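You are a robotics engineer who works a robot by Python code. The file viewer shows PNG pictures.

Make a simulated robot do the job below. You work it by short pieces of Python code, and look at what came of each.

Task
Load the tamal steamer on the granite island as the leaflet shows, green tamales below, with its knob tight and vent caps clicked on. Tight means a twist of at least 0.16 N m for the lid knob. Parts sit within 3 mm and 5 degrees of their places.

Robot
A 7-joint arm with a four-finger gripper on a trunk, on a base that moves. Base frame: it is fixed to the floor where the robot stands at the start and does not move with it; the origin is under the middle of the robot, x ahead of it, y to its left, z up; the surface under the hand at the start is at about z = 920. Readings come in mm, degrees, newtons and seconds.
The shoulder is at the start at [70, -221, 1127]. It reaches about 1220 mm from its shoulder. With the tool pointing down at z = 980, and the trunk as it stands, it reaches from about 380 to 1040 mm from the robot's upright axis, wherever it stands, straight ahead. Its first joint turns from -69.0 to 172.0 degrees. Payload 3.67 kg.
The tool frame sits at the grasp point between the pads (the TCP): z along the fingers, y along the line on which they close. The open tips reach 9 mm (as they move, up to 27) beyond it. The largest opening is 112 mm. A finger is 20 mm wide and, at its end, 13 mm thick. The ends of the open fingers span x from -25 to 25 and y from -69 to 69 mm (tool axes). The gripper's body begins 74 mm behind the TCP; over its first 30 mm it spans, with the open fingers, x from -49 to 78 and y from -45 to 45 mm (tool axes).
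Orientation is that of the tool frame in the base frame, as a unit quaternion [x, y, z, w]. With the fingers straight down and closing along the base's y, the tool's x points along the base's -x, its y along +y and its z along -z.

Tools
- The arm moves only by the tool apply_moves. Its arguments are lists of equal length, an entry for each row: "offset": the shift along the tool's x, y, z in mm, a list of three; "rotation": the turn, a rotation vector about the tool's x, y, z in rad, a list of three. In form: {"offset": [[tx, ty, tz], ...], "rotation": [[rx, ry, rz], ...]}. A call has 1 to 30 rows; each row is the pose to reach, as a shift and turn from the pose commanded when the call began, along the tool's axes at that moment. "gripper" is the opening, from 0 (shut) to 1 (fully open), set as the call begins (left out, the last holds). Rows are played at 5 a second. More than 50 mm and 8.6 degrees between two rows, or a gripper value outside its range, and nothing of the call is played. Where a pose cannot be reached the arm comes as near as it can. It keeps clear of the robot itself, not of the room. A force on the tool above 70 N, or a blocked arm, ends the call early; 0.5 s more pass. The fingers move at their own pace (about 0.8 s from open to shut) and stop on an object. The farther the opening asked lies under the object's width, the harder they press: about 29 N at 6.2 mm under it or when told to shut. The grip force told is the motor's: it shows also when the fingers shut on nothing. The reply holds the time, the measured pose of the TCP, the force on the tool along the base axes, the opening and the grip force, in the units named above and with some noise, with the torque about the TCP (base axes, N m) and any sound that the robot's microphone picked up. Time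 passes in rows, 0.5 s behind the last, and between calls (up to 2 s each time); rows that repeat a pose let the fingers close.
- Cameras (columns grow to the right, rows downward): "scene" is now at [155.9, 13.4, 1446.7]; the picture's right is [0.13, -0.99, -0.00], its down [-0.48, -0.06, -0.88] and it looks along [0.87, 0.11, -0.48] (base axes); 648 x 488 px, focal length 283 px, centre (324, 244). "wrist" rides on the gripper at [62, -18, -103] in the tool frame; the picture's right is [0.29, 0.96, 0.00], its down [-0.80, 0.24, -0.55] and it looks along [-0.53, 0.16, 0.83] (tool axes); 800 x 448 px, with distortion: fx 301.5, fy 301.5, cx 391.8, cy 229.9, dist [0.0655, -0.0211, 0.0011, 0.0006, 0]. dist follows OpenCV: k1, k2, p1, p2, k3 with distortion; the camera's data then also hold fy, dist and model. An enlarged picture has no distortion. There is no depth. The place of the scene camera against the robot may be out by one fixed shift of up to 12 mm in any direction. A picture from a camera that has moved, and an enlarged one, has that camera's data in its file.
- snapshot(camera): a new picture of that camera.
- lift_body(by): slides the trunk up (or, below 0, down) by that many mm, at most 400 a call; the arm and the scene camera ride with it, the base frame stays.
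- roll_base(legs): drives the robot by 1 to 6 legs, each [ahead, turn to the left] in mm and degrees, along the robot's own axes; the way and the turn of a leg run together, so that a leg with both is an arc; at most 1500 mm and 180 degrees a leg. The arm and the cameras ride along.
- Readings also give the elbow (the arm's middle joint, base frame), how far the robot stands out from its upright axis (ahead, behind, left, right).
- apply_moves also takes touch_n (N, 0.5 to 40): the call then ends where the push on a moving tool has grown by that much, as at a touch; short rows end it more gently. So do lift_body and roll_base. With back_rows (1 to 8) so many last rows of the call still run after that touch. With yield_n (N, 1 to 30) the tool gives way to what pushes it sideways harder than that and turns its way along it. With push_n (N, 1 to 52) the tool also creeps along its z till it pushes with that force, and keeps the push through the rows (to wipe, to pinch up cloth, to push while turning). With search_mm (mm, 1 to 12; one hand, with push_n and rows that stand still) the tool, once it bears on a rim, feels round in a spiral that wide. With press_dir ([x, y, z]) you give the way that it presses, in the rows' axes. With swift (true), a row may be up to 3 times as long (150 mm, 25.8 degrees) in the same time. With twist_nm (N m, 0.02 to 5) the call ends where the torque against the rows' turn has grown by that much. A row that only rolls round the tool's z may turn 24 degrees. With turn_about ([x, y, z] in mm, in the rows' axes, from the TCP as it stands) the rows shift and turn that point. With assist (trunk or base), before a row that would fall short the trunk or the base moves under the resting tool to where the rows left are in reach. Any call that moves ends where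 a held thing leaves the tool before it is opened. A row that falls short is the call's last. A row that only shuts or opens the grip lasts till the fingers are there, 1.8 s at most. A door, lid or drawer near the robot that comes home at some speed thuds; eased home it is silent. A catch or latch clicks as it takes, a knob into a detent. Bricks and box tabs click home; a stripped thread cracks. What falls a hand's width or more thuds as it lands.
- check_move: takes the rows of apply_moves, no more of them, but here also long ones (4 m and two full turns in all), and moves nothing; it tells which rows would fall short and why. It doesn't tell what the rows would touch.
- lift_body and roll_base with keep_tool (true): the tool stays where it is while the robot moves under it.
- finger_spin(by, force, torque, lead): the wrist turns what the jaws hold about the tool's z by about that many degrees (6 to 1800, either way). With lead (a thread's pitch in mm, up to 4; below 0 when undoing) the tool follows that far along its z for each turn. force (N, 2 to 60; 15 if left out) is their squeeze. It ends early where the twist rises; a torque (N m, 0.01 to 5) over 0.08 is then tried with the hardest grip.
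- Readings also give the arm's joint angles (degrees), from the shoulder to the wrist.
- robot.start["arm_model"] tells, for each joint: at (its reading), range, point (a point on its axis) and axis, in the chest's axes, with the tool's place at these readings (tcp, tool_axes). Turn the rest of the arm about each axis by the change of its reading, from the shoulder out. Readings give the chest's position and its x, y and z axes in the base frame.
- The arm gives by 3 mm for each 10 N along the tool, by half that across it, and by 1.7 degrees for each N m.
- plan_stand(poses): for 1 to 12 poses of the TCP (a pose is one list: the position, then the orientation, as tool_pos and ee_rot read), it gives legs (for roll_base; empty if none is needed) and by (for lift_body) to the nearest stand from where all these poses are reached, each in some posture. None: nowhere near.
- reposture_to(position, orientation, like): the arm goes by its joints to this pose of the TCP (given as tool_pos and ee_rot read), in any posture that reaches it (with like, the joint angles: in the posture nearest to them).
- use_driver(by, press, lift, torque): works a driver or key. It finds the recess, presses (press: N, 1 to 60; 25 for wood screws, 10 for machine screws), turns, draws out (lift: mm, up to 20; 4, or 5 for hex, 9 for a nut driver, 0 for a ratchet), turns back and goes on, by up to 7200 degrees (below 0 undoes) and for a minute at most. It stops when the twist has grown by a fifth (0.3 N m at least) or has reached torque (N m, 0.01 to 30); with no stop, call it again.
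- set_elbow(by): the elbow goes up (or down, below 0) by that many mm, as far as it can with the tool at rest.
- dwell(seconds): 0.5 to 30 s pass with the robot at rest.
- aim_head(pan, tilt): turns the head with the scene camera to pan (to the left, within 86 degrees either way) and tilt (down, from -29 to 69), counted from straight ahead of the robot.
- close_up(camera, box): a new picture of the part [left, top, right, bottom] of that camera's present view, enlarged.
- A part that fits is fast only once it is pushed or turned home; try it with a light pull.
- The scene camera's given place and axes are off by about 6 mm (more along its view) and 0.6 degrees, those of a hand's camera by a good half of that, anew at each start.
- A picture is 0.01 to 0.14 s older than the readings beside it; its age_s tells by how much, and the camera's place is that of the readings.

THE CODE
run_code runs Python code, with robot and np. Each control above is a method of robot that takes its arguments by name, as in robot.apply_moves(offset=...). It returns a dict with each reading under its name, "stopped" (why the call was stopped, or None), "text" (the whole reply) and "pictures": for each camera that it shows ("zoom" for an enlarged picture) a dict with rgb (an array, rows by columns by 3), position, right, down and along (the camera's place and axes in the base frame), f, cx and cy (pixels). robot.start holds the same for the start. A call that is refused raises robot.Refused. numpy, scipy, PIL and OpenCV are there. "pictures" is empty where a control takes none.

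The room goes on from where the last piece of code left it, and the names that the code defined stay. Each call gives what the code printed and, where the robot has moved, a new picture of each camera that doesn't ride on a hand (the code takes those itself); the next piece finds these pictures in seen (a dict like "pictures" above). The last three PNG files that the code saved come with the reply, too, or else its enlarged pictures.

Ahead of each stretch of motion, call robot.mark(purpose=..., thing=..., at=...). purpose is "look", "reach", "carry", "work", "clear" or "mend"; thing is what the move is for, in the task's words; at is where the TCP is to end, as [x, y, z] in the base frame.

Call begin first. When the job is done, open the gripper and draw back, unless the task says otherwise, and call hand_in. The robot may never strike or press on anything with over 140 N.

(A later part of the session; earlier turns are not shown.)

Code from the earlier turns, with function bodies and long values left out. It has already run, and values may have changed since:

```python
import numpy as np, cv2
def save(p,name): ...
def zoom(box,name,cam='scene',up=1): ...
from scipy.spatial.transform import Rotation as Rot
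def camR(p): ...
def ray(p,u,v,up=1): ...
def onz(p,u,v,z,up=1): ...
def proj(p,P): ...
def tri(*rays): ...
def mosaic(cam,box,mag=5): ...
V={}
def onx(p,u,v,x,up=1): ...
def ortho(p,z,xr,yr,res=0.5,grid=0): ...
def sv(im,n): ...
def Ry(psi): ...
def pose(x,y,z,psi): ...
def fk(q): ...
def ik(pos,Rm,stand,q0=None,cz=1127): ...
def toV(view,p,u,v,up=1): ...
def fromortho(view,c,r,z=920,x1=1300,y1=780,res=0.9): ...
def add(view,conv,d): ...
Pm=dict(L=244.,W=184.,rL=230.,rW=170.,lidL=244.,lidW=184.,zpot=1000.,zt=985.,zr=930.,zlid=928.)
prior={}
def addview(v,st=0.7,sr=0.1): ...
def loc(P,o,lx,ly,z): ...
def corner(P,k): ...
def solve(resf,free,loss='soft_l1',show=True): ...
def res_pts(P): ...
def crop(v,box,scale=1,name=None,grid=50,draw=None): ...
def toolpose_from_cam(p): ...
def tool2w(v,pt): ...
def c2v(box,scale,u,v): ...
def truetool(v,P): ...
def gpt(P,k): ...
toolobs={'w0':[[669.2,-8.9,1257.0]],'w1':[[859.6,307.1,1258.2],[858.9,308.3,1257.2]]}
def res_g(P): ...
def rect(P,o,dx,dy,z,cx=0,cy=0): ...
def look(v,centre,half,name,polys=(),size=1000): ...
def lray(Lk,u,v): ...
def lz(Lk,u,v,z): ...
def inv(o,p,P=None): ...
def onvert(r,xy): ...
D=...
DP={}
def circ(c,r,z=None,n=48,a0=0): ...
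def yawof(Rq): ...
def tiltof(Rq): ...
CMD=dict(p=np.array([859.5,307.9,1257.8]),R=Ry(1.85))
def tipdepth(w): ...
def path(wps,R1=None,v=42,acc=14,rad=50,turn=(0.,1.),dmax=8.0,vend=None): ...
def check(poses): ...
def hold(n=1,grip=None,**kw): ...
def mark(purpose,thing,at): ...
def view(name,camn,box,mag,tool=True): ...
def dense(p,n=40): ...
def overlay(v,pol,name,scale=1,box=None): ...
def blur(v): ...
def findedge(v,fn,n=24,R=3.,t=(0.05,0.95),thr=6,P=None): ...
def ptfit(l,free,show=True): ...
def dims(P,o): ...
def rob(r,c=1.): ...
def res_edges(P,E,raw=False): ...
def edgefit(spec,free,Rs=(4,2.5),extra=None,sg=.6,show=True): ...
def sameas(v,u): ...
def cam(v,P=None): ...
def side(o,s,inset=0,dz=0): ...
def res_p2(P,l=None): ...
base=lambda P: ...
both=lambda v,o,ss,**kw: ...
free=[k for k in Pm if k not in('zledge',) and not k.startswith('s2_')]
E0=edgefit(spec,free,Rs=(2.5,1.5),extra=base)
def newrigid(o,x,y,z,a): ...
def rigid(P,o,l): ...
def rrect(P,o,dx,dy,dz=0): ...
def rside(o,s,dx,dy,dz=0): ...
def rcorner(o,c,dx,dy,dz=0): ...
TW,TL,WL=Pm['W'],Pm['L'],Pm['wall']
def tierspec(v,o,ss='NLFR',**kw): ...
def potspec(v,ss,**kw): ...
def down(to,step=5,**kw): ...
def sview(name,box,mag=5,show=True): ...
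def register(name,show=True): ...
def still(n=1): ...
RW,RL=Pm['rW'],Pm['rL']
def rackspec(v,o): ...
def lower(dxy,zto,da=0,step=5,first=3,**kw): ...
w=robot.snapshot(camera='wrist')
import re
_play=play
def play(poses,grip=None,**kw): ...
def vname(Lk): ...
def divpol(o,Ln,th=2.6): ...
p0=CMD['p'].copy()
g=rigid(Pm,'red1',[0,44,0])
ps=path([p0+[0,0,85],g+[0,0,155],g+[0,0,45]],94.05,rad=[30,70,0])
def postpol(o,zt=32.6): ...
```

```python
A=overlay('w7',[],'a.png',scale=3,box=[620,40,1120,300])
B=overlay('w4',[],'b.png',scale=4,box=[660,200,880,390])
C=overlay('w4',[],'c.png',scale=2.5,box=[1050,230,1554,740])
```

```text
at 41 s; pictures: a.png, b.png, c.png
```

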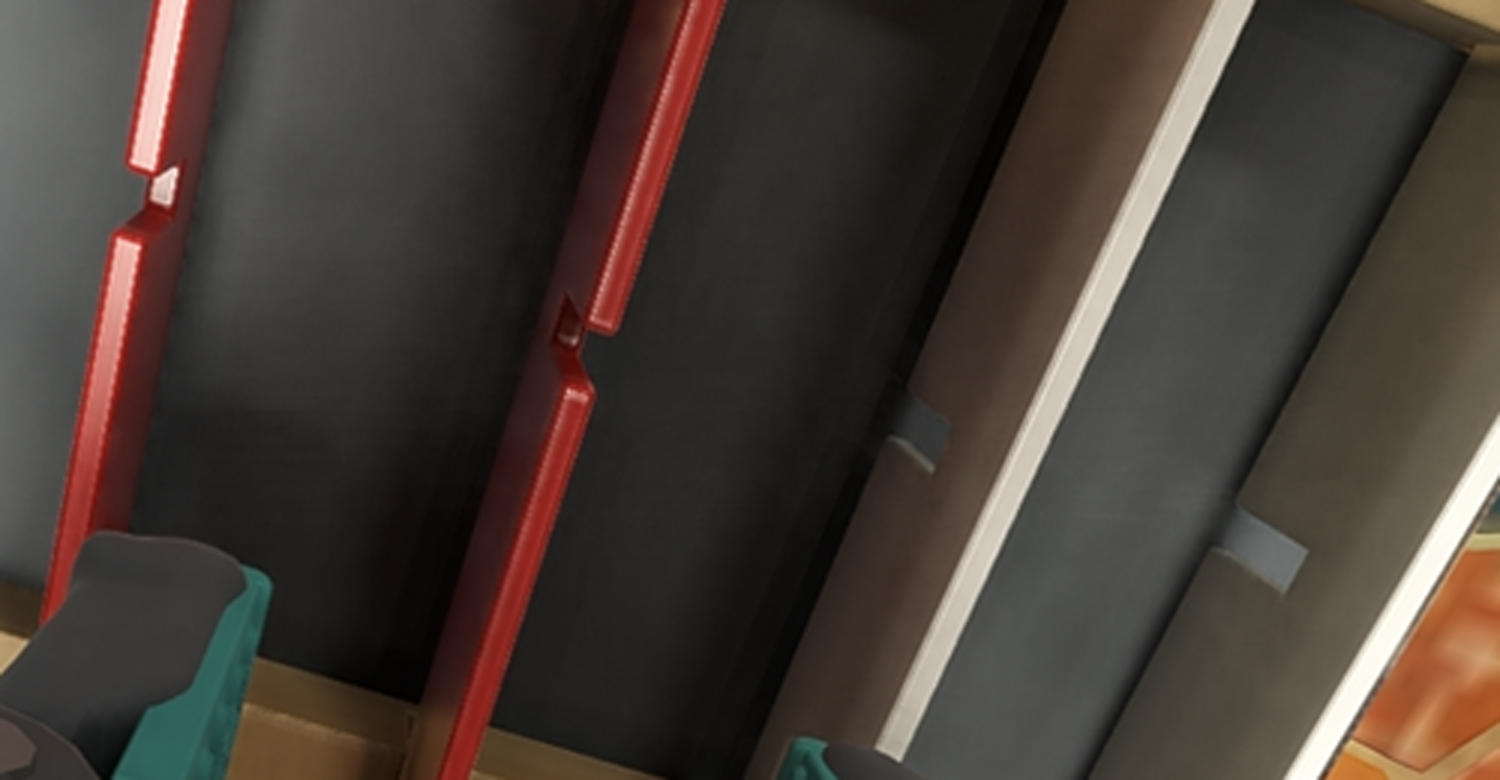

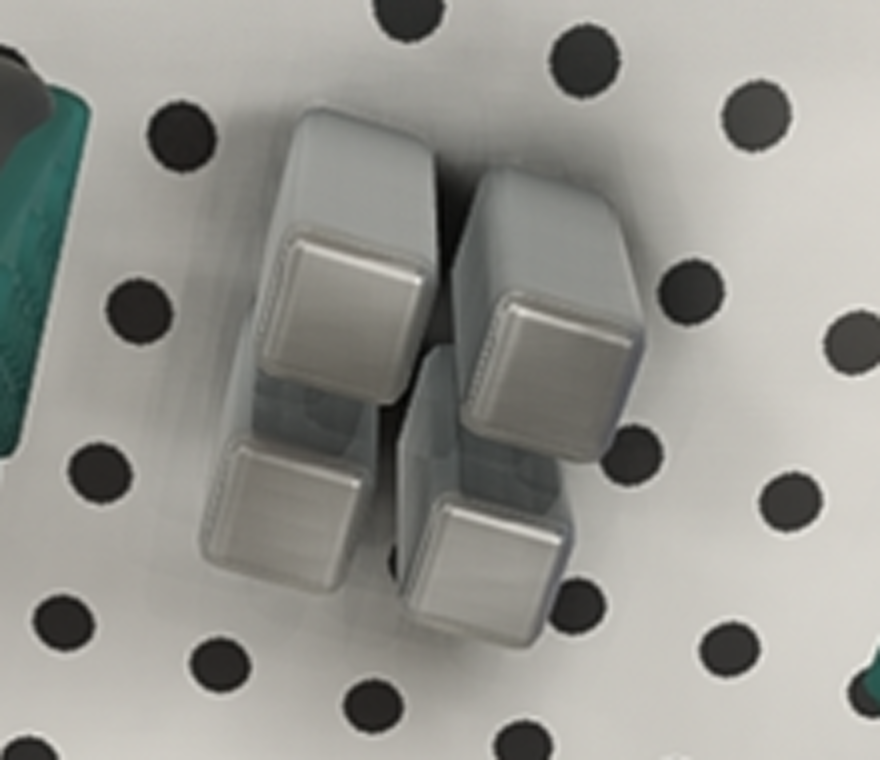

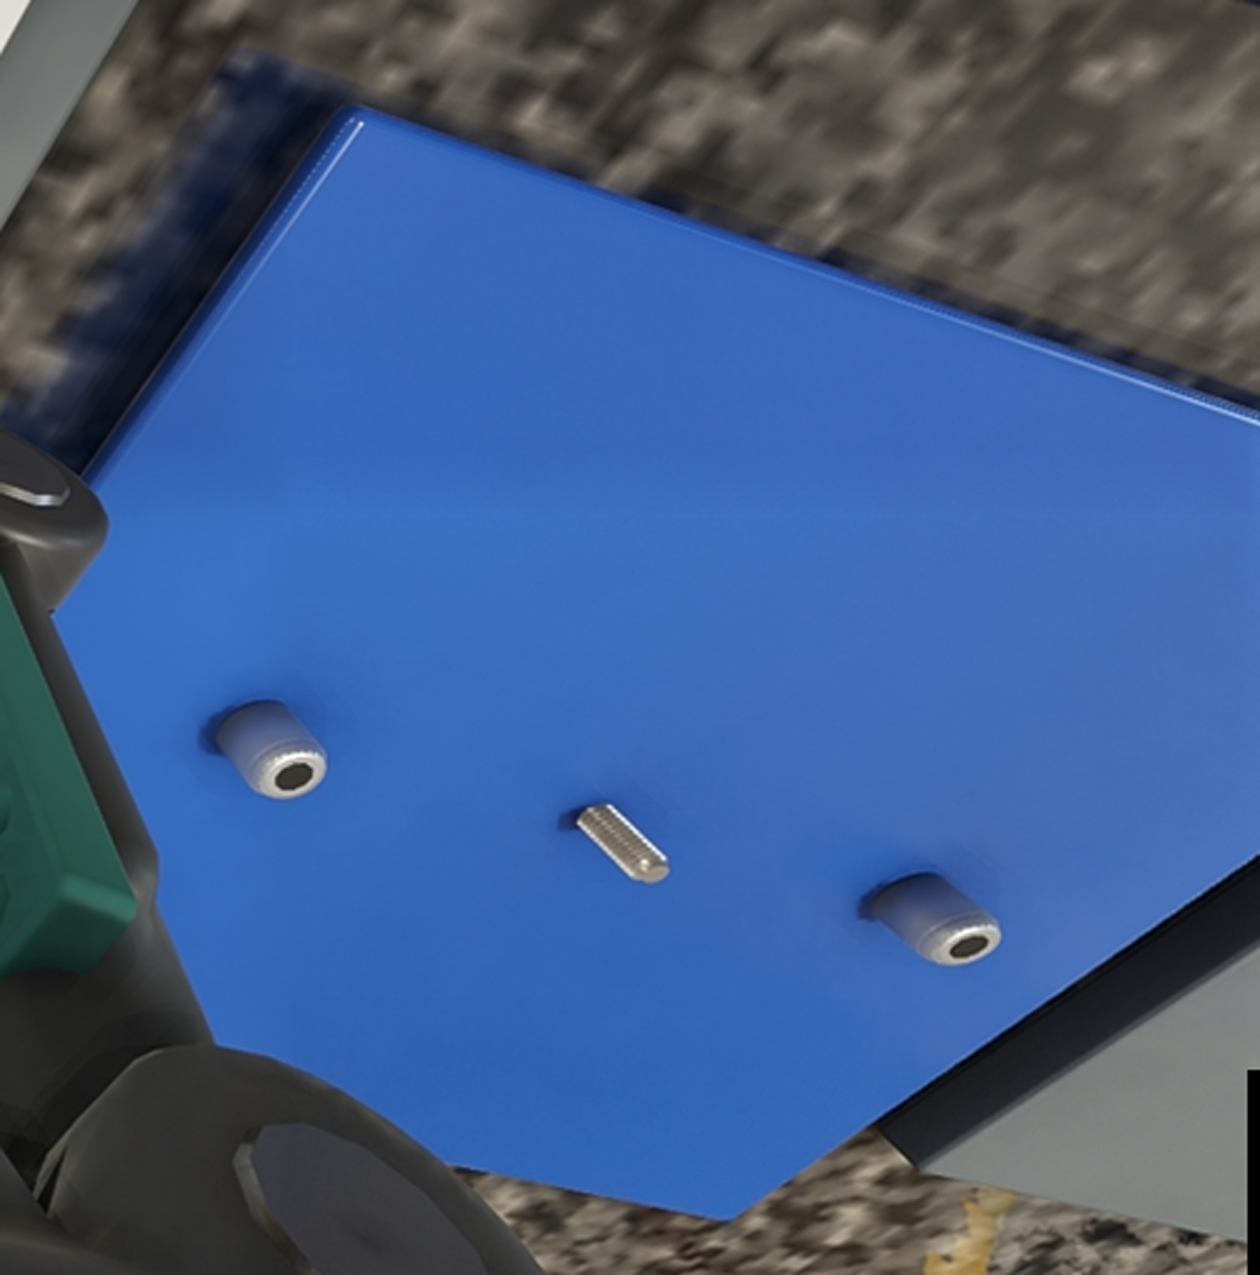

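```python
def LK(Lk,u,v): return c2v(Lk['box'],Lk['sc'],u,v)
Pm.update(zpost=966.3,zdiv=969.5,pp=7.4)
ventf=lambda s:(lambda P:loc(P,'lid',0,s*P['vent'],P['zvent']));studf=lambda P:loc(P,'lid',0,0,P['zstud'])
pts3=[('w4',ventf(-1),LK(C,293,775)),('w4',ventf(1),LK(C,968,947)),('w4',studf,LK(C,655,872)),('w5',studf,np.array([123,29.])),('w5',ventf(1),np.array([174,221.5]))]
postf=lambda sx,sy:(lambda P:loc(P,'r1',sx*P['pp'],sy*P['pp'],P['zpost']))
for (sx,sy),uv in {(-1,-1):(345,322),(-1,1):(552,381),(1,-1):(285,517),(1,1):(486,574)}.items(): pts3.append(('w4',postf(sx,sy),LK(B,*uv)))
notchf=lambda o,dx=0,dz=0:(lambda P:np.array([P[o+'x']+dx,P[o+'y'],P['zdiv']+dz]))
pts3+=[('w7',notchf('red2'),LK(A,134,202)),('w7',notchf('red1'),LK(A,591,358)),('w7',notchf('wh2',1.3,-18),LK(A,942,449)),('w7',notchf('wh1',1.3,-18),LK(A,1296,573)),('w7',lambda P:corner(P,'t2.NL'),np.array([351,551.]))]
for o in ['red1','red2']:
    for a,b in zip(D[o+' nL'],D[o+' nR']): pts3.append((vname(a[0]),notchf(o),(LK(*a)+LK(*b))/2))
for o,Ln in [('red1',227),('red2',227),('wh1',167),('wh2',167)]:
    for s,sg in(('L',1),('R',-1)):
        for a in D[o+' '+s]: pts3.append((vname(a[0]),lambda P,o=o,sg=sg:loc(P,o,0,sg*P['len'+o[:2]]/2,P['zdiv']),LK(*a)))
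Pm.update(lenre=226.5,lenwh=166.5)
toolobs['w5']=toolobs['w5'][:1]
for v in ['w2','w4','w5','w7']: toolobs[v]=toolobs[v][:1]+[V[v]['cmd']]
for i in range(3): Pm[f'w5_{i}']=0.;prior[f'w5_{i}']=(0,.7)
base2=lambda P:np.r_[base(P),rob(res_p2(P,pts3),2)]
free2=[k for k in free]+[f'{v}_{i}' for v in('w4','w5','w7') for i in range(6)]+['zpost','zdiv','pp','lenre','lenwh']+[o+k for o in('red1','red2','wh1','wh2') for k in 'xya']
sameas('s2','s1')
solve(lambda P:np.r_[res_edges(P,E0),base2(P)],free2,loss='linear',show=False)
spec2=[('w4',side('r1','L'),dict(t=(.2,.5))),('w4',side('r1','R'),dict(t=(.25,.5))),('w4',side('r1','F'),dict(t=(.12,.55))),('w4',side('r2','L'),dict(t=(.3,.95))),('w4',side('r2','F'),dict(t=(.05,.9))),('w4',side('lid','L'),dict(t=(.55,.95)))]+both('w7','t2','N',t=(.3,.95))+both('w7','t2','L',t=(.05,.5))
E1=edgefit(spec2,free2,Rs=(2,),extra=lambda P:np.r_[res_edges(P,E0),base2(P)])
print(np.round(res_p2(Pm,pts3),1))
for v in toolobs: print(v,truetool(v,Pm)[0],[np.array(t)-truetool(v,Pm)[0] for t in toolobs[v]])
```

```text
L=239.40(0.21)  W=179.53(0.17)  rL=229.08(0.41)  rW=169.10(0.22)  lidL=245.44(0.42)  lidW=186.52(0.38)  zpot=1003.52(0.86)  zt=997.50(0.86)  zr=933.93(0.89)  zlid=934.13(0.90)  potx=749.60(0.32)  poty=149.89(0.23)  pota=3.94(0.06)  lidx=988.46(0.40)  lidy=166.15(0.32)  lida=3.91(0.07)  t1x=894.75(0.32)  t1y=413.13(0.31)  t1a=3.92(0.06)  t2x=881.53(0.38)  t2y=606.39(0.43)  t2a=3.94(0.06)  r1x=954.00(0.49)  r1y=-91.48(0.32)  r1a=3.90(0.08)  r2x=967.04(0.64)  r2y=-280.78(0.48)  r2a=3.90(0.10)  scene0=3.19(2.70)  scene1=2.39(2.79)  scene2=-4.15(2.84)  scene3=0.37(0.07)  scene4=0.26(0.08)  scene5=0.10(0.08)  wrist0=-1.48(0.14)  wrist1=2.12(0.40)  wrist2=-1.31(0.73)  wrist3=-0.29(0.06)  wrist4=0.02(0.05)  wrist5=0.07(0.05)  shift0=5.43(2.24)  shift1=-8.39(2.72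)  shift2=-2.33(3.34)  s0_0=0.07(0.65)  s0_1=-0.20(0.62)  s0_2=-0.32(0.58)  s0_3=0.02(0.07)  s0_4=0.00(0.07)  s0_5=0.01(0.07)  w0_0=-0.74(0.38)  w0_1=0.24(0.34)  w0_2=0.74(0.30)  w0_3=0.06(0.06)  w0_4=0.05(0.05)  w0_5=-0.06(0.05)  s1_0=-0.02(0.65)  s1_1=0.11(0.62)  s1_2=0.30(0.58)  s1_3=-0.00(0.07)  s1_4=0.01(0.07)  s1_5=-0.00(0.07)  w1_0=-0.67(0.33)  w1_1=-0.20(0.26)  w1_2=-1.14(0.26)  w1_3=-0.05(0.06)  w1_4=-0.01(0.04)  w1_5=0.05(0.05)  xo=25.21(0.19)  xi=4.93(0.17)  ztip=9.18(0.66)  yh=56.06(0.25)  pivx=26.33(0.47)  pivy=27.98(0.12)  pivz=-76.70(0.83)  knx=26.75(0.32)  kny=69.03(0.16)  knz=-39.19(0.81)  w2_0=-0.25(0.30)  w2_1=-0.22(0.29)  w2_2=-0.32(0.28)  w2_3=-0.02(0.08)  w2_4=0.01(0.06)  w2_5=0.06(0.06)  t1bx=845.61(0.33)  t1by=402.11(0.29)  t1ba=4.64(0.08)  wall=3.80(0.04)  ledge=13.48(0.09)  ldz=52.41(0.17)  vent=69.82(0.21)  zvent=947.02(0.90)  zstud=949.06(0.90)  w4_0=-0.46(0.37)  w4_1=0.16(0.34)  w4_2=-0.76(0.29)  w4_3=0.01(0.08)  w4_4=0.03(0.06)  w4_5=0.00(0.06)  w5_0=-0.55(0.42)  w5_1=-0.21(0.39)  w5_2=-0.10(0.38)  w5_3=0.02(0.09)  w5_4=-0.03(0.08)  w5_5=-0.07(0.08)  w7_0=0.01(0.37)  w7_1=-0.72(0.36)  w7_2=0.12(0.30)  w7_3=0.08(0.09)  w7_4=0.05(0.08)  w7_5=0.04(0.06)  zpost=967.10(1.14)  zdiv=969.63(0.87)  pp=7.36(0.11)  lenre=227.29(0.38)  lenwh=167.69(0.32)  red1x=669.21(0.36)  red1y=549.69(0.38)  red1a=3.96(0.11)  red2x=705.12(0.36)  red2y=552.13(0.39)  red2a=3.79(0.13)  wh1x=597.37(0.38)  wh1y=544.91(0.40)  wh1a=3.92(0.13)  wh2x=633.25(0.37)  wh2y=547.30(0.39)  wh2a=3.88(0.14)
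edges n/med/sd: 24/-0.0/0.0 24/-0.0/0.0 24/0.1/0.0 14/0.1/0.2 22/-0.0/0.0 24/-0.1/0.2 20/-0.1/0.1 24/-0.2/0.3 16/-0.5/0.1 15/0.2/0.1
[ 0.3  0.2  0.1 -0.4  0.2  0.7 -0.5 -0.6  0.2  1.9 -0.4 -0.4 -0.2  0.2  0.2  0.2 -0.2 -0.   0.9  0.3  0.1 -0.1  0.1  0.1 -0.3 -0.7  0.3  0.4 -0.  -0.5 -0.3
  0.3  0.  -0.5  0.3 -0.8 -0.3 -0.  -1.2 -0.4 -0.4 -0.1  0.4 -0.1 -0.2 -0.4 -0.3  0.3 -0.3 -0.1 -0.6  0.   0.7 -0.5 -0.6 -0.5  0.  -0.1 -0.2 -0.2 -0.3  0.6
  0.2 -0.3 -0.5  0.1  0.2 -0.1  0.1 -0.   0.1  0.1  0.1 -0.3 -0.9  0.2 -0.3 -0. ]
w0 [ 668.1   -9.  1257.4] [array([ 1.1,  0.1, -0.4])]
w1 [ 859.6  308.2 1258. ] [array([-0. , -1.1,  0.2]), array([-0.7,  0.1, -0.8])]
w2 [902.4 325.8 987.4] [array([-0.8, -0.5,  0.2]), array([-0.5,  0.4, -0.4])]
w3 [ 838.2  156.8 1075.9] [array([-1.5, -0.4, -0.3])]
w4 [ 955.2  -90.6 1021.4] [array([-0.7, -0. ,  0. ]), array([-0.2, -0.3, -0.4])]
w5 [ 751.4  150.2 1103.1] [array([-0.3,  0.6, -0.7]), array([-0.6, -1. , -0.1])]
w7 [ 665.8  592.  1018.9] [array([-0.1,  0.5,  0.6]), array([0.3, 0.1, 0.1])]
at 41 s; pictures: none, as the robot has not moved
```

```python
TW,TL,WL,RW,RL=Pm['W'],Pm['L'],Pm['wall'],Pm['rW'],Pm['rL']
register('s7')
edgefit(tierspec('s7','T1'),['T1'+k for k in 'xyzauv'],Rs=(2,1.5))
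Pm['K1x'],Pm['K1y'],Pm['K1a']=Pm['T1x'],Pm['T1y'],Pm['T1a'];Pm['K1z']=Pm['T1z']-52.4+2.2
def postspec(v,o,zt=33.6): return [(v,rside(o,s,24.6,24.6,zt),dict(t=t,n=8)) for s in 'NLFR' for t in((.1,.3),(.7,.9))]
look('s7',rigid(Pm,'K1',[0,0,25]),35,'a.png',polys=postpol('K1',33.6))
g=loc(Pm,'red1',0,44,974)
play(path([g],Pm['red1a']+90,v=22,acc=9,vend=7,turn=(0,.6)),grip=14)
hold(1,grip=0)
tgt=rigid(Pm,'K1',[0,44,40.5])
mark('carry','first red divider',tgt)
ps=path([g+[0,0,150],tgt+[0,0,80],tgt+[0,0,56]],Pm['K1a']+90,v=40,acc=11,rad=[70,22,0])
print(len(ps),check(ps))
play(ps)
view('w8','wrist',[200,0,650,300],3.5)
newrigid('h',Pm['K1x'],Pm['K1y'],Pm['K1z']+56+36,Pm['K1a'])
overlay('w8',divpol('h',227.3)+postpol('K1',33.6),'b.png');
```

```text
s7 n 94 reported [0. 0. 0.] moved [0.4, -0.23, -0.14] med res 0.08
T1x=749.55(0.33)  T1y=149.26(0.09)  T1z=1059.72(0.30)  T1a=4.02(0.08)  T1u=0.05(0.10)  T1v=0.01(0.06)
edges n/med/sd: 24/-0.2/0.1 24/0.2/0.2 24/0.2/0.2 24/-0.3/0.2 24/-0.3/0.1 24/0.3/0.1 24/-0.1/0.1 24/0.2/0.2
t=42.0 n=5 pos [664.1 595.3 975.3] err [-2.1  1.7  1.3] yaw 94.13 tilt [-0.17, 0.16] F [-0.2, 0.6, 3.9] T [0.01, -0.01, 0.01] w 13.7 g 0.2 q [142.5, -13.4, 55.8, 106.9, -33.8, -45.6, -13.9] stopped None ["joints allow a turn about the tool's z of: [0.0, -180.0]"]
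t=42.6 n=1 pos [664.4 595.1 974.8] err [-1.8  1.5  0.8] yaw 94.13 tilt [-0.17, 0.16] F [1.1, -0.1, 2.6] T [0.04, -0.01, -0.01] w 2.8 g 25.6 q [142.5, -13.5, 55.8, 107.0, -33.8, -45.5, -13.9] stopped None ['mean force: [0.23, 0.33, 2.28]', "joints allow a turn about the tool's z of: [0.0, -180.0]"]
18 every row is in reach
t=46.7 n=18 pos [ 745.9  193.8 1106.6] err [-0.6  0.6  0.6] yaw 94.13 tilt [-0.41, 0.07] F [-0.2, 0.6, -0.7] T [0.0, 0.0, -0.01] w 2.8 g 26.0 q [154.1, 31.9, 40.2, 124.6, -46.0, -63.0, -35.0] stopped None ["joints allow a turn about the tool's z of: [240.0, -150.0]"]
at 47 s; pictures: scene, a.png, b.png
```

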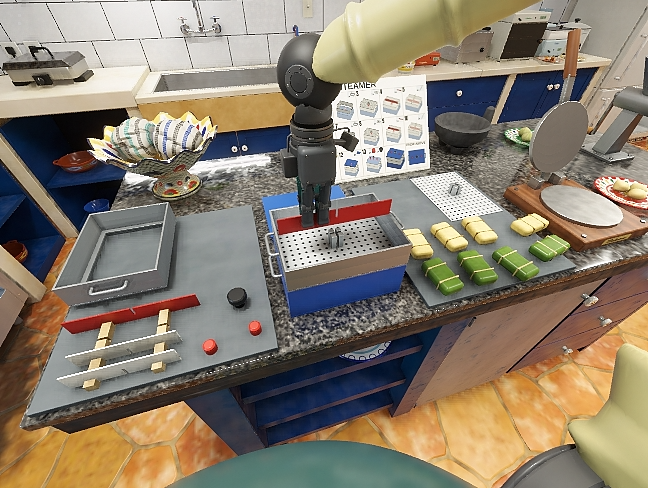

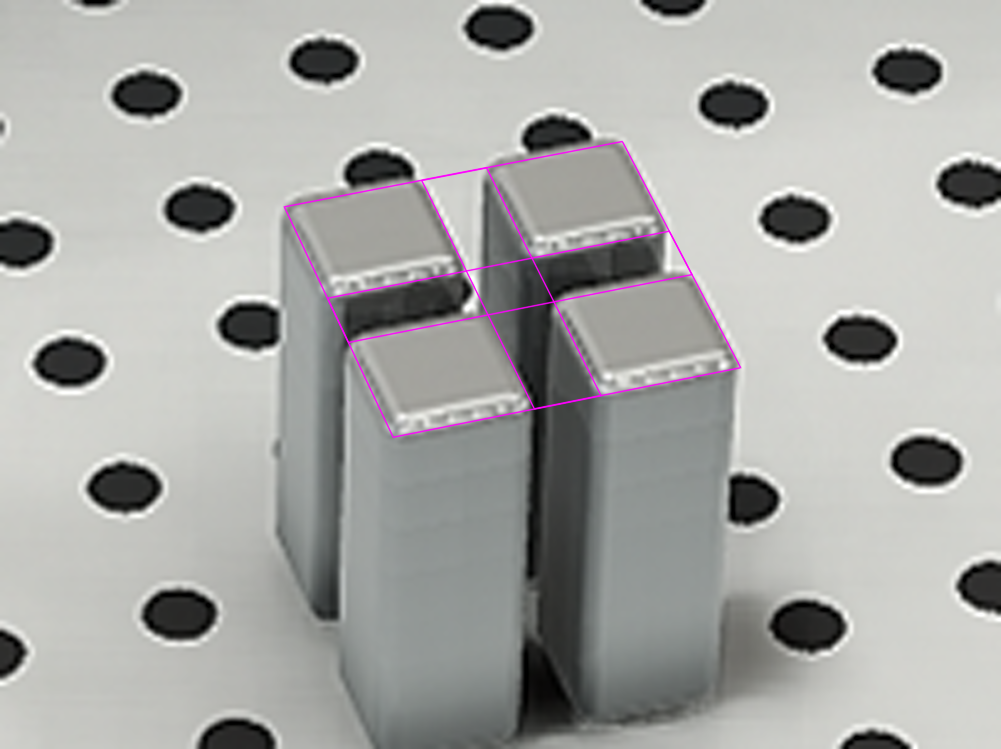

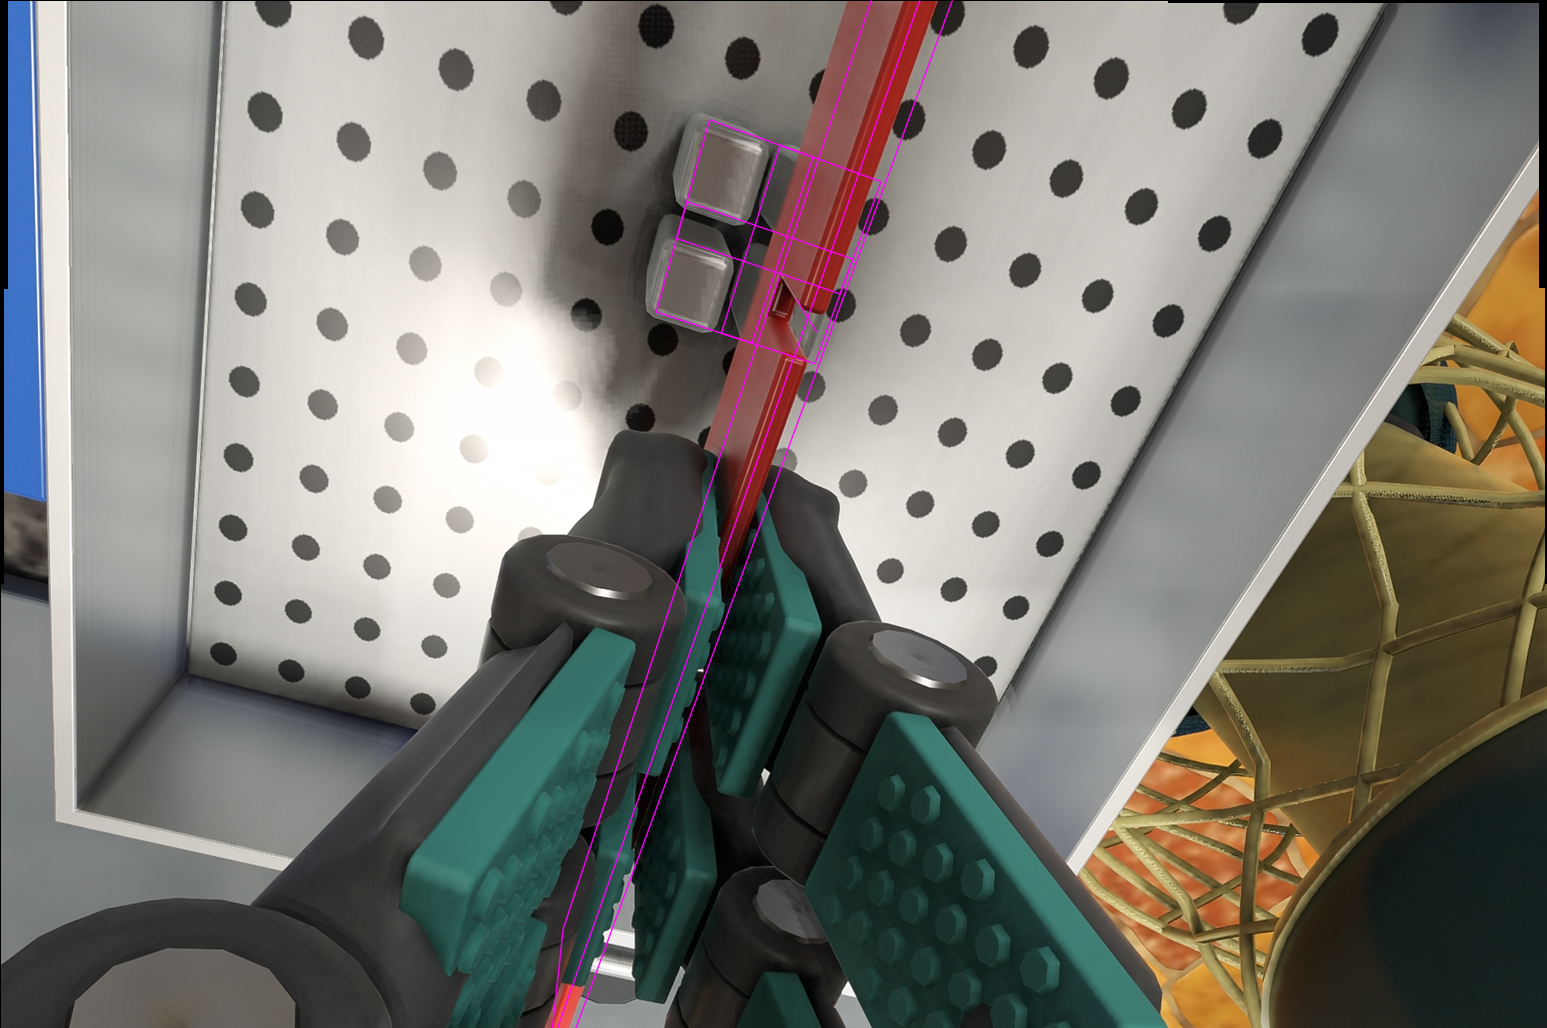

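```python
sview('s8',[255,175,415,295],5.9)
A=overlay('s8',[],'a.png',scale=1.6,box=[60,80,900,560])
B=overlay('w8',[],'b.png',scale=3,box=[620,80,960,420])
```

```text
s8 n 36 reported [-0.1  0.  -0.2] moved [-0.29, -0.14, -0.2] med res 0.08
at 47 s; pictures: a.png, b.png
```

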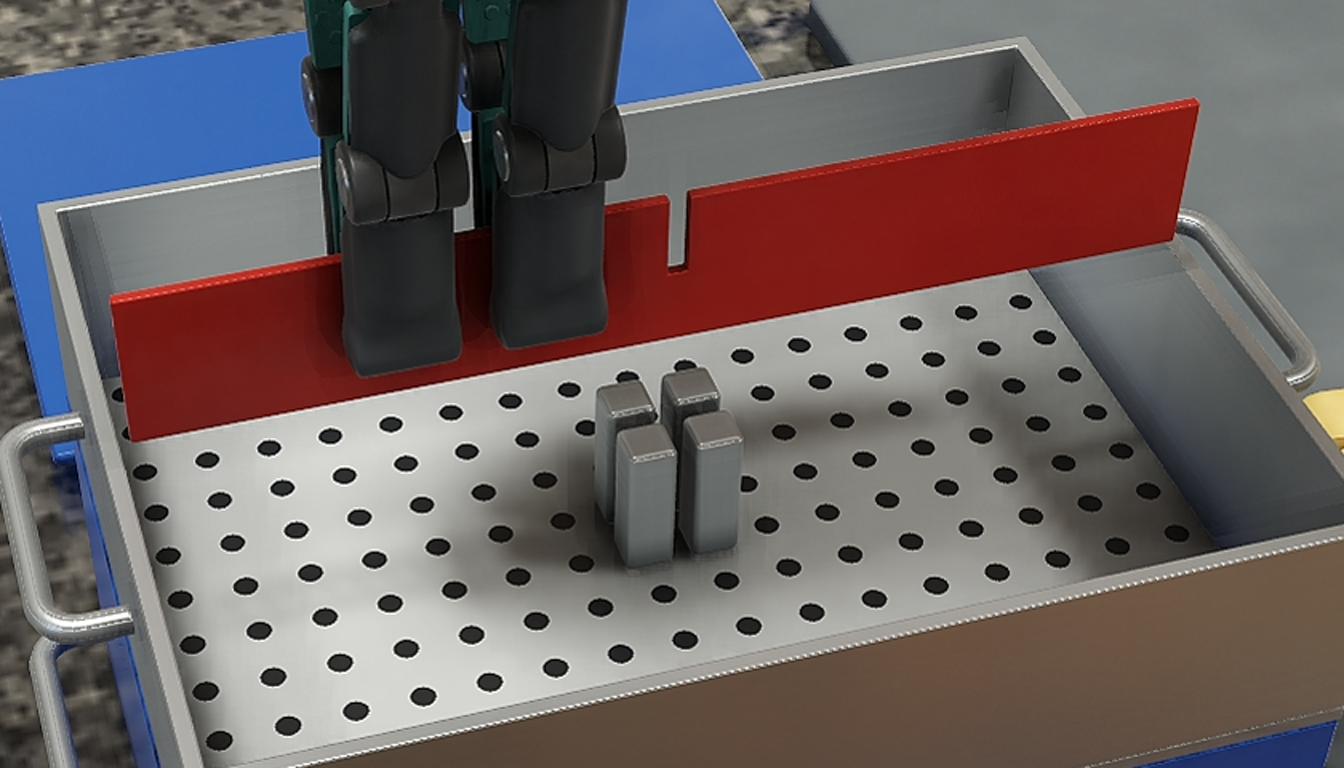

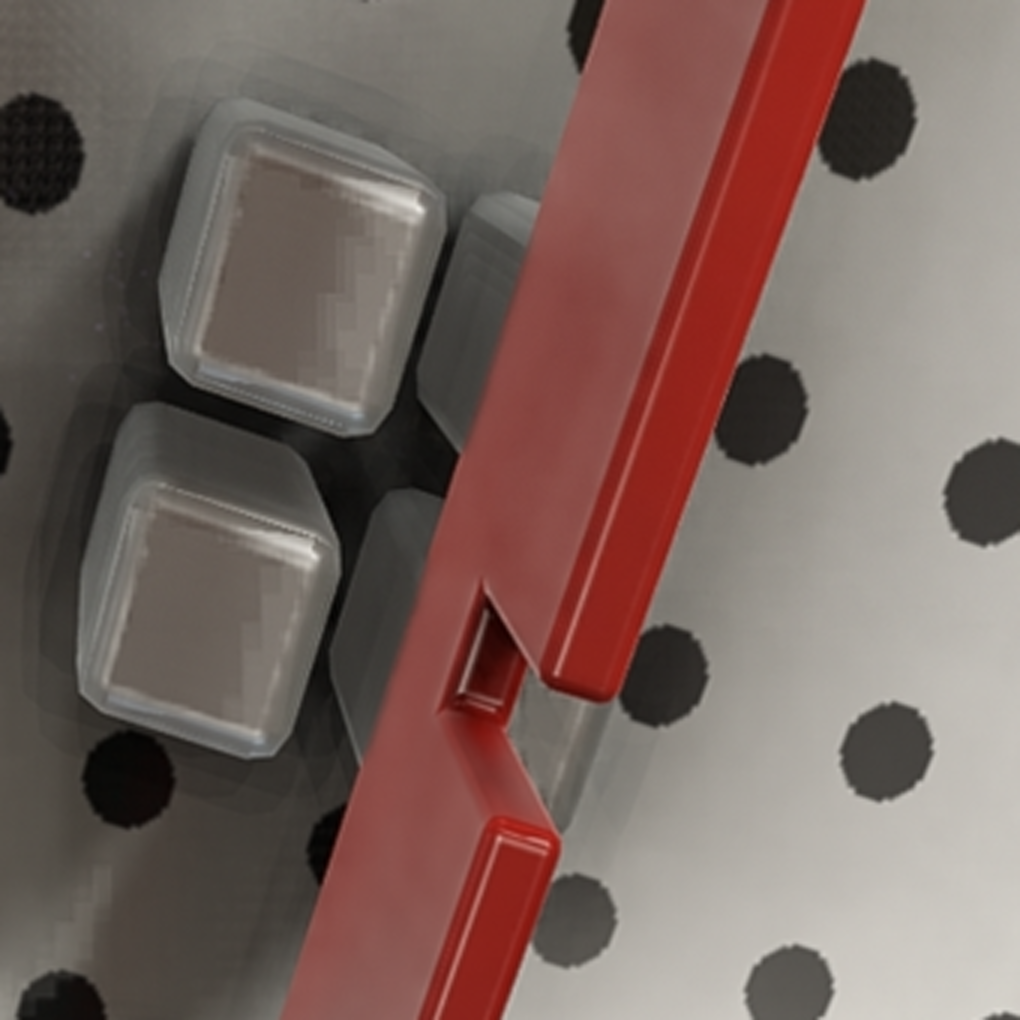

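```python
def rp(o,l): return lambda P:rigid(P,o,l)
def re_(o,a,b): return lambda P:(rigid(P,o,a),rigid(P,o,b))
TH=2.5;LR=227.3;LW=167.6;PH=33.6
fr=newrigid('h',Pm['K1x'],Pm['K1y'],Pm['K1z']+56+36,Pm['K1a']);prior.pop('hz',None)
pl=[('s8',rp('h',[0,LR/2,0]),LK(A,110,296)),('s8',rp('h',[0,-LR/2,0]),LK(A,1197,100)),('s8',rp('h',[-TH/2,LR/2,-36]),LK(A,131,442)),('s8',rp('h',[-TH/2,-LR/2,-36]),LK(A,1173,240)),('s8',rp('h',[0,0,0]),LK(A,679,193)),
('w8',rp('h',[0,0,0]),LK(B,550,763)),('w8',rp('h',[0,0,-18]),LK(B,482,660)),('w8',rp('K1',[7.36,-7.36,PH]),LK(B,303,283)),('w8',rp('K1',[7.36,7.36,PH]),LK(B,213,615)),
('w8',rcorner('T1','FL',TW,TL),np.array([56,822.]))]
for (sx,sy),uv in {(1,1):(625,395),(1,-1):(690,383),(-1,1):(646,441),(-1,-1):(713,427)}.items(): pl.append(('s8',rp('K1',[sx*7.36,sy*7.36,PH]),LK(A,*uv)))
fw=lambda v:[f'{v}_{i}' for i in range(6)]
ex=lambda P:res_p2(P,pl)
solve(ex,fr+fw('w8')+['K1x','K1y'],loss='linear')
sp=tierspec('w8','T1','F',t=(.05,.6))+tierspec('w8','T1','N',t=(.55,.85))+tierspec('w8','T1','L',t=(.8,.97),n=8)+tierspec('s8','T1','N',t=(.4,.95))+tierspec('s8','T1','L')
sp+=[('w8',re_('h',[TH/2,-35,-36],[TH/2,15,-36])),('w8',re_('h',[-TH/2,-25,-.3],[-TH/2,15,-.3])),('s8',re_('h',[-TH/2,110,-36],[-TH/2,-110,-36])),('s8',re_('h',[TH/2,-5,-.3],[TH/2,-110,-.3])),('s8',re_('h',[TH/2,110,-.3],[TH/2,72,-.3]))]
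edgefit(sp,fr+fw('w8')+fw('s8')+['K1x','K1y'],Rs=(4,2),extra=ex)
print(ex(Pm))
def rinv(o,p): return Rot.from_euler('ZYX',[Pm[o+'a'],Pm[o+'v'],Pm[o+'u']],degrees=True).inv().apply(np.array(p)-[Pm[o+'x'],Pm[o+'y'],Pm[o+'z']])
for l in ([0,0,-36],[0,0,0],[0,LR/2,-36],[0,-LR/2,-36]): print(l,np.round(rinv('K1',rigid(Pm,'h',l)),2).tolist())
print(truetool('w8',Pm)[0],CMD['p'])
```

```text
hx=749.91(0.21)  hy=149.44(0.14)  hz=1100.96(0.22)  ha=3.93(0.21)  hu=-0.26(0.17)  hv=-1.07(0.40)  w8_0=-0.61(0.31)  w8_1=-0.55(0.24)  w8_2=0.12(0.33)  w8_3=-0.00(0.09)  w8_4=0.05(0.09)  w8_5=-0.03(0.08)  K1x=750.32(0.19)  K1y=149.17(0.13)
hx=749.59(0.13)  hy=149.54(0.15)  hz=1100.94(0.15)  ha=4.04(0.14)  hu=-0.23(0.12)  hv=-1.11(0.27)  w8_0=-0.85(0.27)  w8_1=-0.58(0.24)  w8_2=-0.15(0.12)  w8_3=-0.08(0.08)  w8_4=0.02(0.07)  w8_5=-0.03(0.06)  s8_0=-0.01(0.23)  s8_1=-0.04(0.21)  s8_2=-0.03(0.25)  s8_3=-0.01(0.02)  s8_4=0.02(0.02)  s8_5=0.00(0.03)  K1x=750.13(0.12)  K1y=149.35(0.13)
edges n/med/sd: 19/0.2/0.7 17/-1.1/0.5 2/2.3/0.0 22/-0.1/0.1 8/0.9/0.1 8/0.2/0.2 24/-0.2/0.1 24/0.1/0.1 24/0.0/0.2 24/-0.5/0.2 - 24/-0.3/0.5 24/0.4/0.1 24/-0.1/0.2 24/0.1/0.0
[-0.4  1.4  0.4 -0.1  0.  -0.3 -0.9  0.  -1.   1.1  0.7  0.5  1.9 -0.3  0.8 -0.6 -1.7  0.6 -0.9 -0.6  0.3  1.3  0.3  0.9  0.4 -0.1 -0.2  0.5]
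[0, 0, -36] [0.18, 0.09, 55.43]
[0, 0, 0] [-0.52, 0.23, 91.43]
[0, 113.65, -36] [0.14, 113.74, 54.99]
[0, -113.65, -36] [0.22, -113.56, 55.88]
[ 746.5  193.7 1105.5] [ 746.5  193.2 1106. ]
at 47 s; pictures: none, as the robot has not moved
```

```python
lower([0.1,-0.1],1049.3,first=4,touch_n=4)
w=robot.snapshot(camera='wrist'); save(w['pictures']['wrist'],'w.png')
zoom([270,180,410,285],'a.png',up=1.6);
```

```text
t=49.9 n=12 pos [ 745.2  195.  1051.4] err [-1.4  1.9  2.1] yaw 94.13 tilt [-0.25, 0.23] F [0.3, 0.7, 0.6] T [0.05, 0.0, -0.03] w 2.8 g 25.4 q [150.9, 30.4, 37.8, 127.0, -50.2, -57.0, -32.6] stopped stopped in row 12: the force on the tool changed by as much as was asked; the commanded pose now lies on the row's line, as far along as the tool got ["joints allow a turn about the tool's z of: [200.0, -150.0]", "stopped in row 12: the force on the tool changed by as much as was asked; the commanded pose now lies on the row's line, as far along as the tool got"]
at 50 s; pictures: scene, w.png, a.png
```

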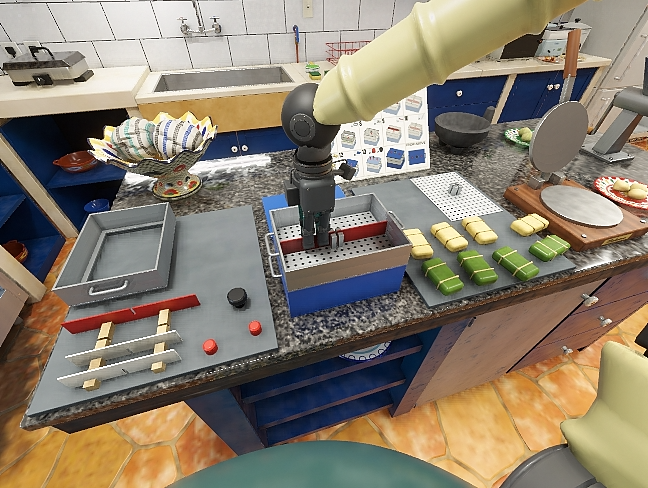

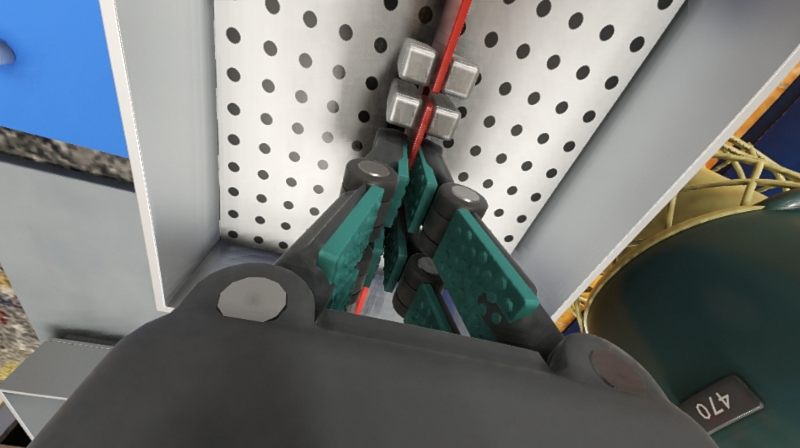

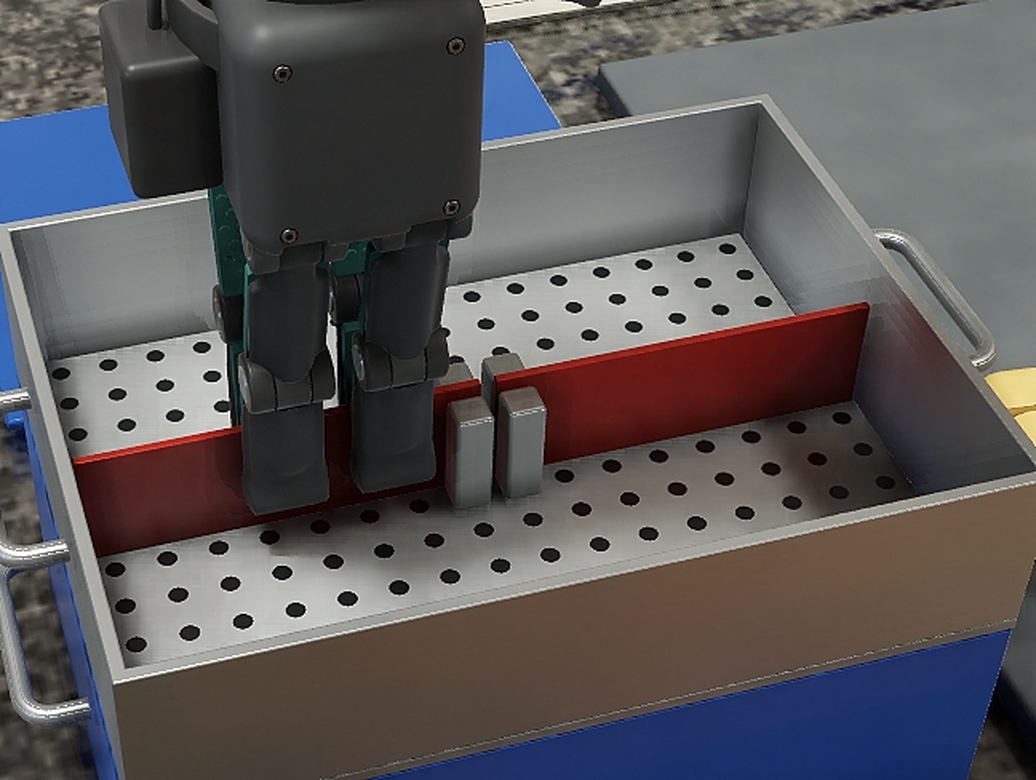

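```python
view('w9','wrist',[365,25,500,150],5.9)
A=overlay('w9',[],'a.png',scale=1.3)
```

```text
at 50 s; pictures: a.png
```

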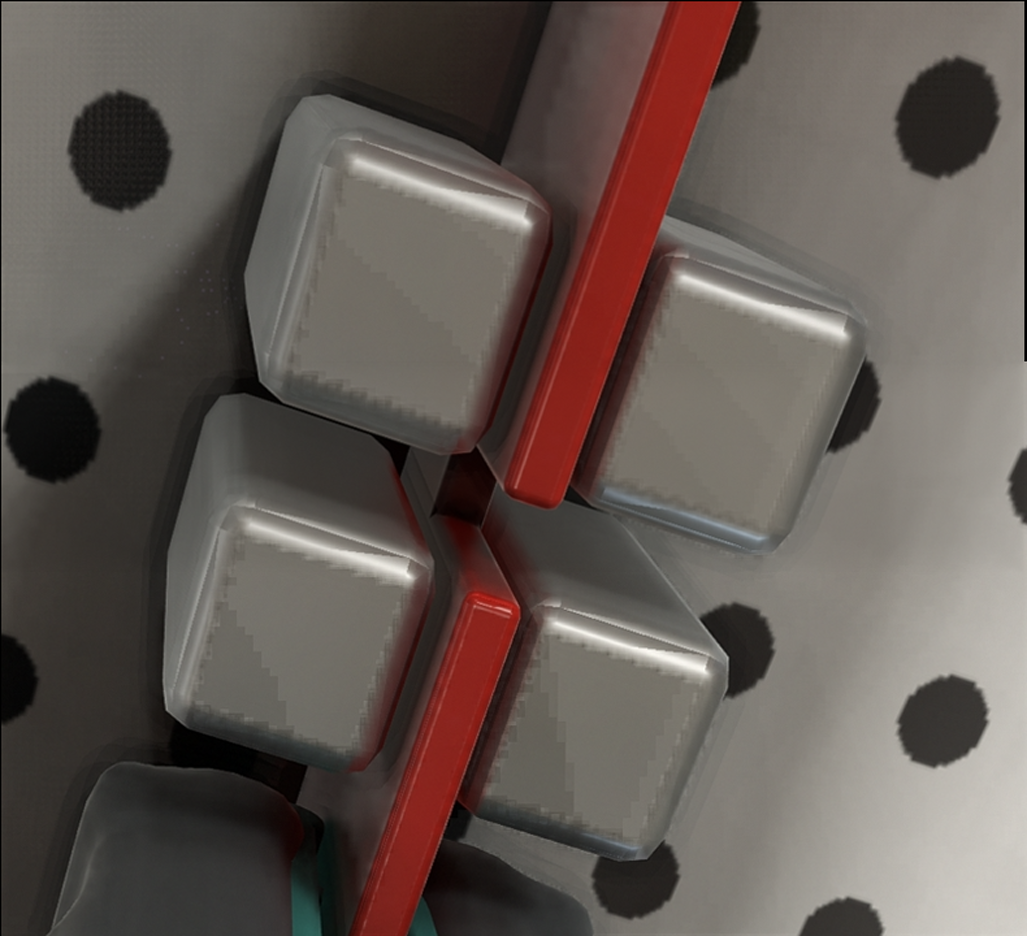

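```python
pc=np.mean([lz(A,*uv,Pm['K1z']+PH) for uv in [(403,298),(723,410),(300,638),(600,735)]],0)
nc=np.mean([lz(A,*uv,Pm['K1z']+36) for uv in [(533,500),(494,600)]],0);print(np.round(nc-pc,2).tolist())
play([(CMD['p']+[0.05,-(nc-pc)[1],0],CMD['R'])])
p0=CMD['p'].copy()
mark('clear','first red divider',p0+[0,0,70])
hold(1,grip=14)
view('w10','wrist',[365,25,500,150],5.9)
A=overlay('w10',[],'a.png',scale=1.3)
g=loc(Pm,'wh2',0,44,976)
mark('reach','first white divider',g)
ps=path([p0+[0,0,80],g+[0,0,150],g+[0,0,42]],Pm['wh2a']+90,rad=[30,70,0])
print(len(ps),check(ps))
play(ps)
view('w11','wrist',[200,0,650,300],2.5)
for o in ['red2','wh1','wh2']: Pm[o+'z']=Pm['zdiv']
overlay('w11',divpol('red2',LR)+divpol('wh2',LW)+divpol('wh1',LW),'b.png');
```

```text
[-0.26, 0.46, 2.4]
t=50.6 n=1 pos [ 745.2  194.9 1051.3] err [-1.4  2.3 -0.1] yaw 94.13 tilt [-0.33, 0.15] F [0.4, 0.9, 3.1] T [0.0, 0.01, 0.02] w 2.8 g 26.0 q [150.9, 30.4, 37.8, 127.0, -50.2, -57.0, -32.6] stopped None ["joints allow a turn about the tool's z of: [200.0, -150.0]"]
t=51.6 n=1 pos [ 745.7  195.2 1051.1] err [-0.9  2.6 -0.3] yaw 94.13 tilt [-0.33, 0.15] F [-0.4, 0.3, 0.5] T [-0.03, -0.01, 0.01] w 14.0 g 0.0 q [150.8, 30.4, 37.8, 126.9, -50.2, -57.0, -32.7] stopped None ['mean force: [-0.13, 0.19, -0.01]', "joints allow a turn about the tool's z of: [200.0, -150.0]"]
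17 every row is in reach
t=55.4 n=17 pos [ 628.4  592.1 1017.6] err [-1.9  0.9 -0.4] yaw 94.13 tilt [-0.33, 0.15] F [0.0, 0.5, -0.9] T [-0.03, 0.0, -0.05] w 14.0 g 0.1 q [147.0, -11.6, 59.5, 109.4, -30.7, -47.7, -13.2] stopped None ["joints allow a turn about the tool's z of: [10.0, -190.0]"]
at 55 s; pictures: scene, a.png, b.png
```

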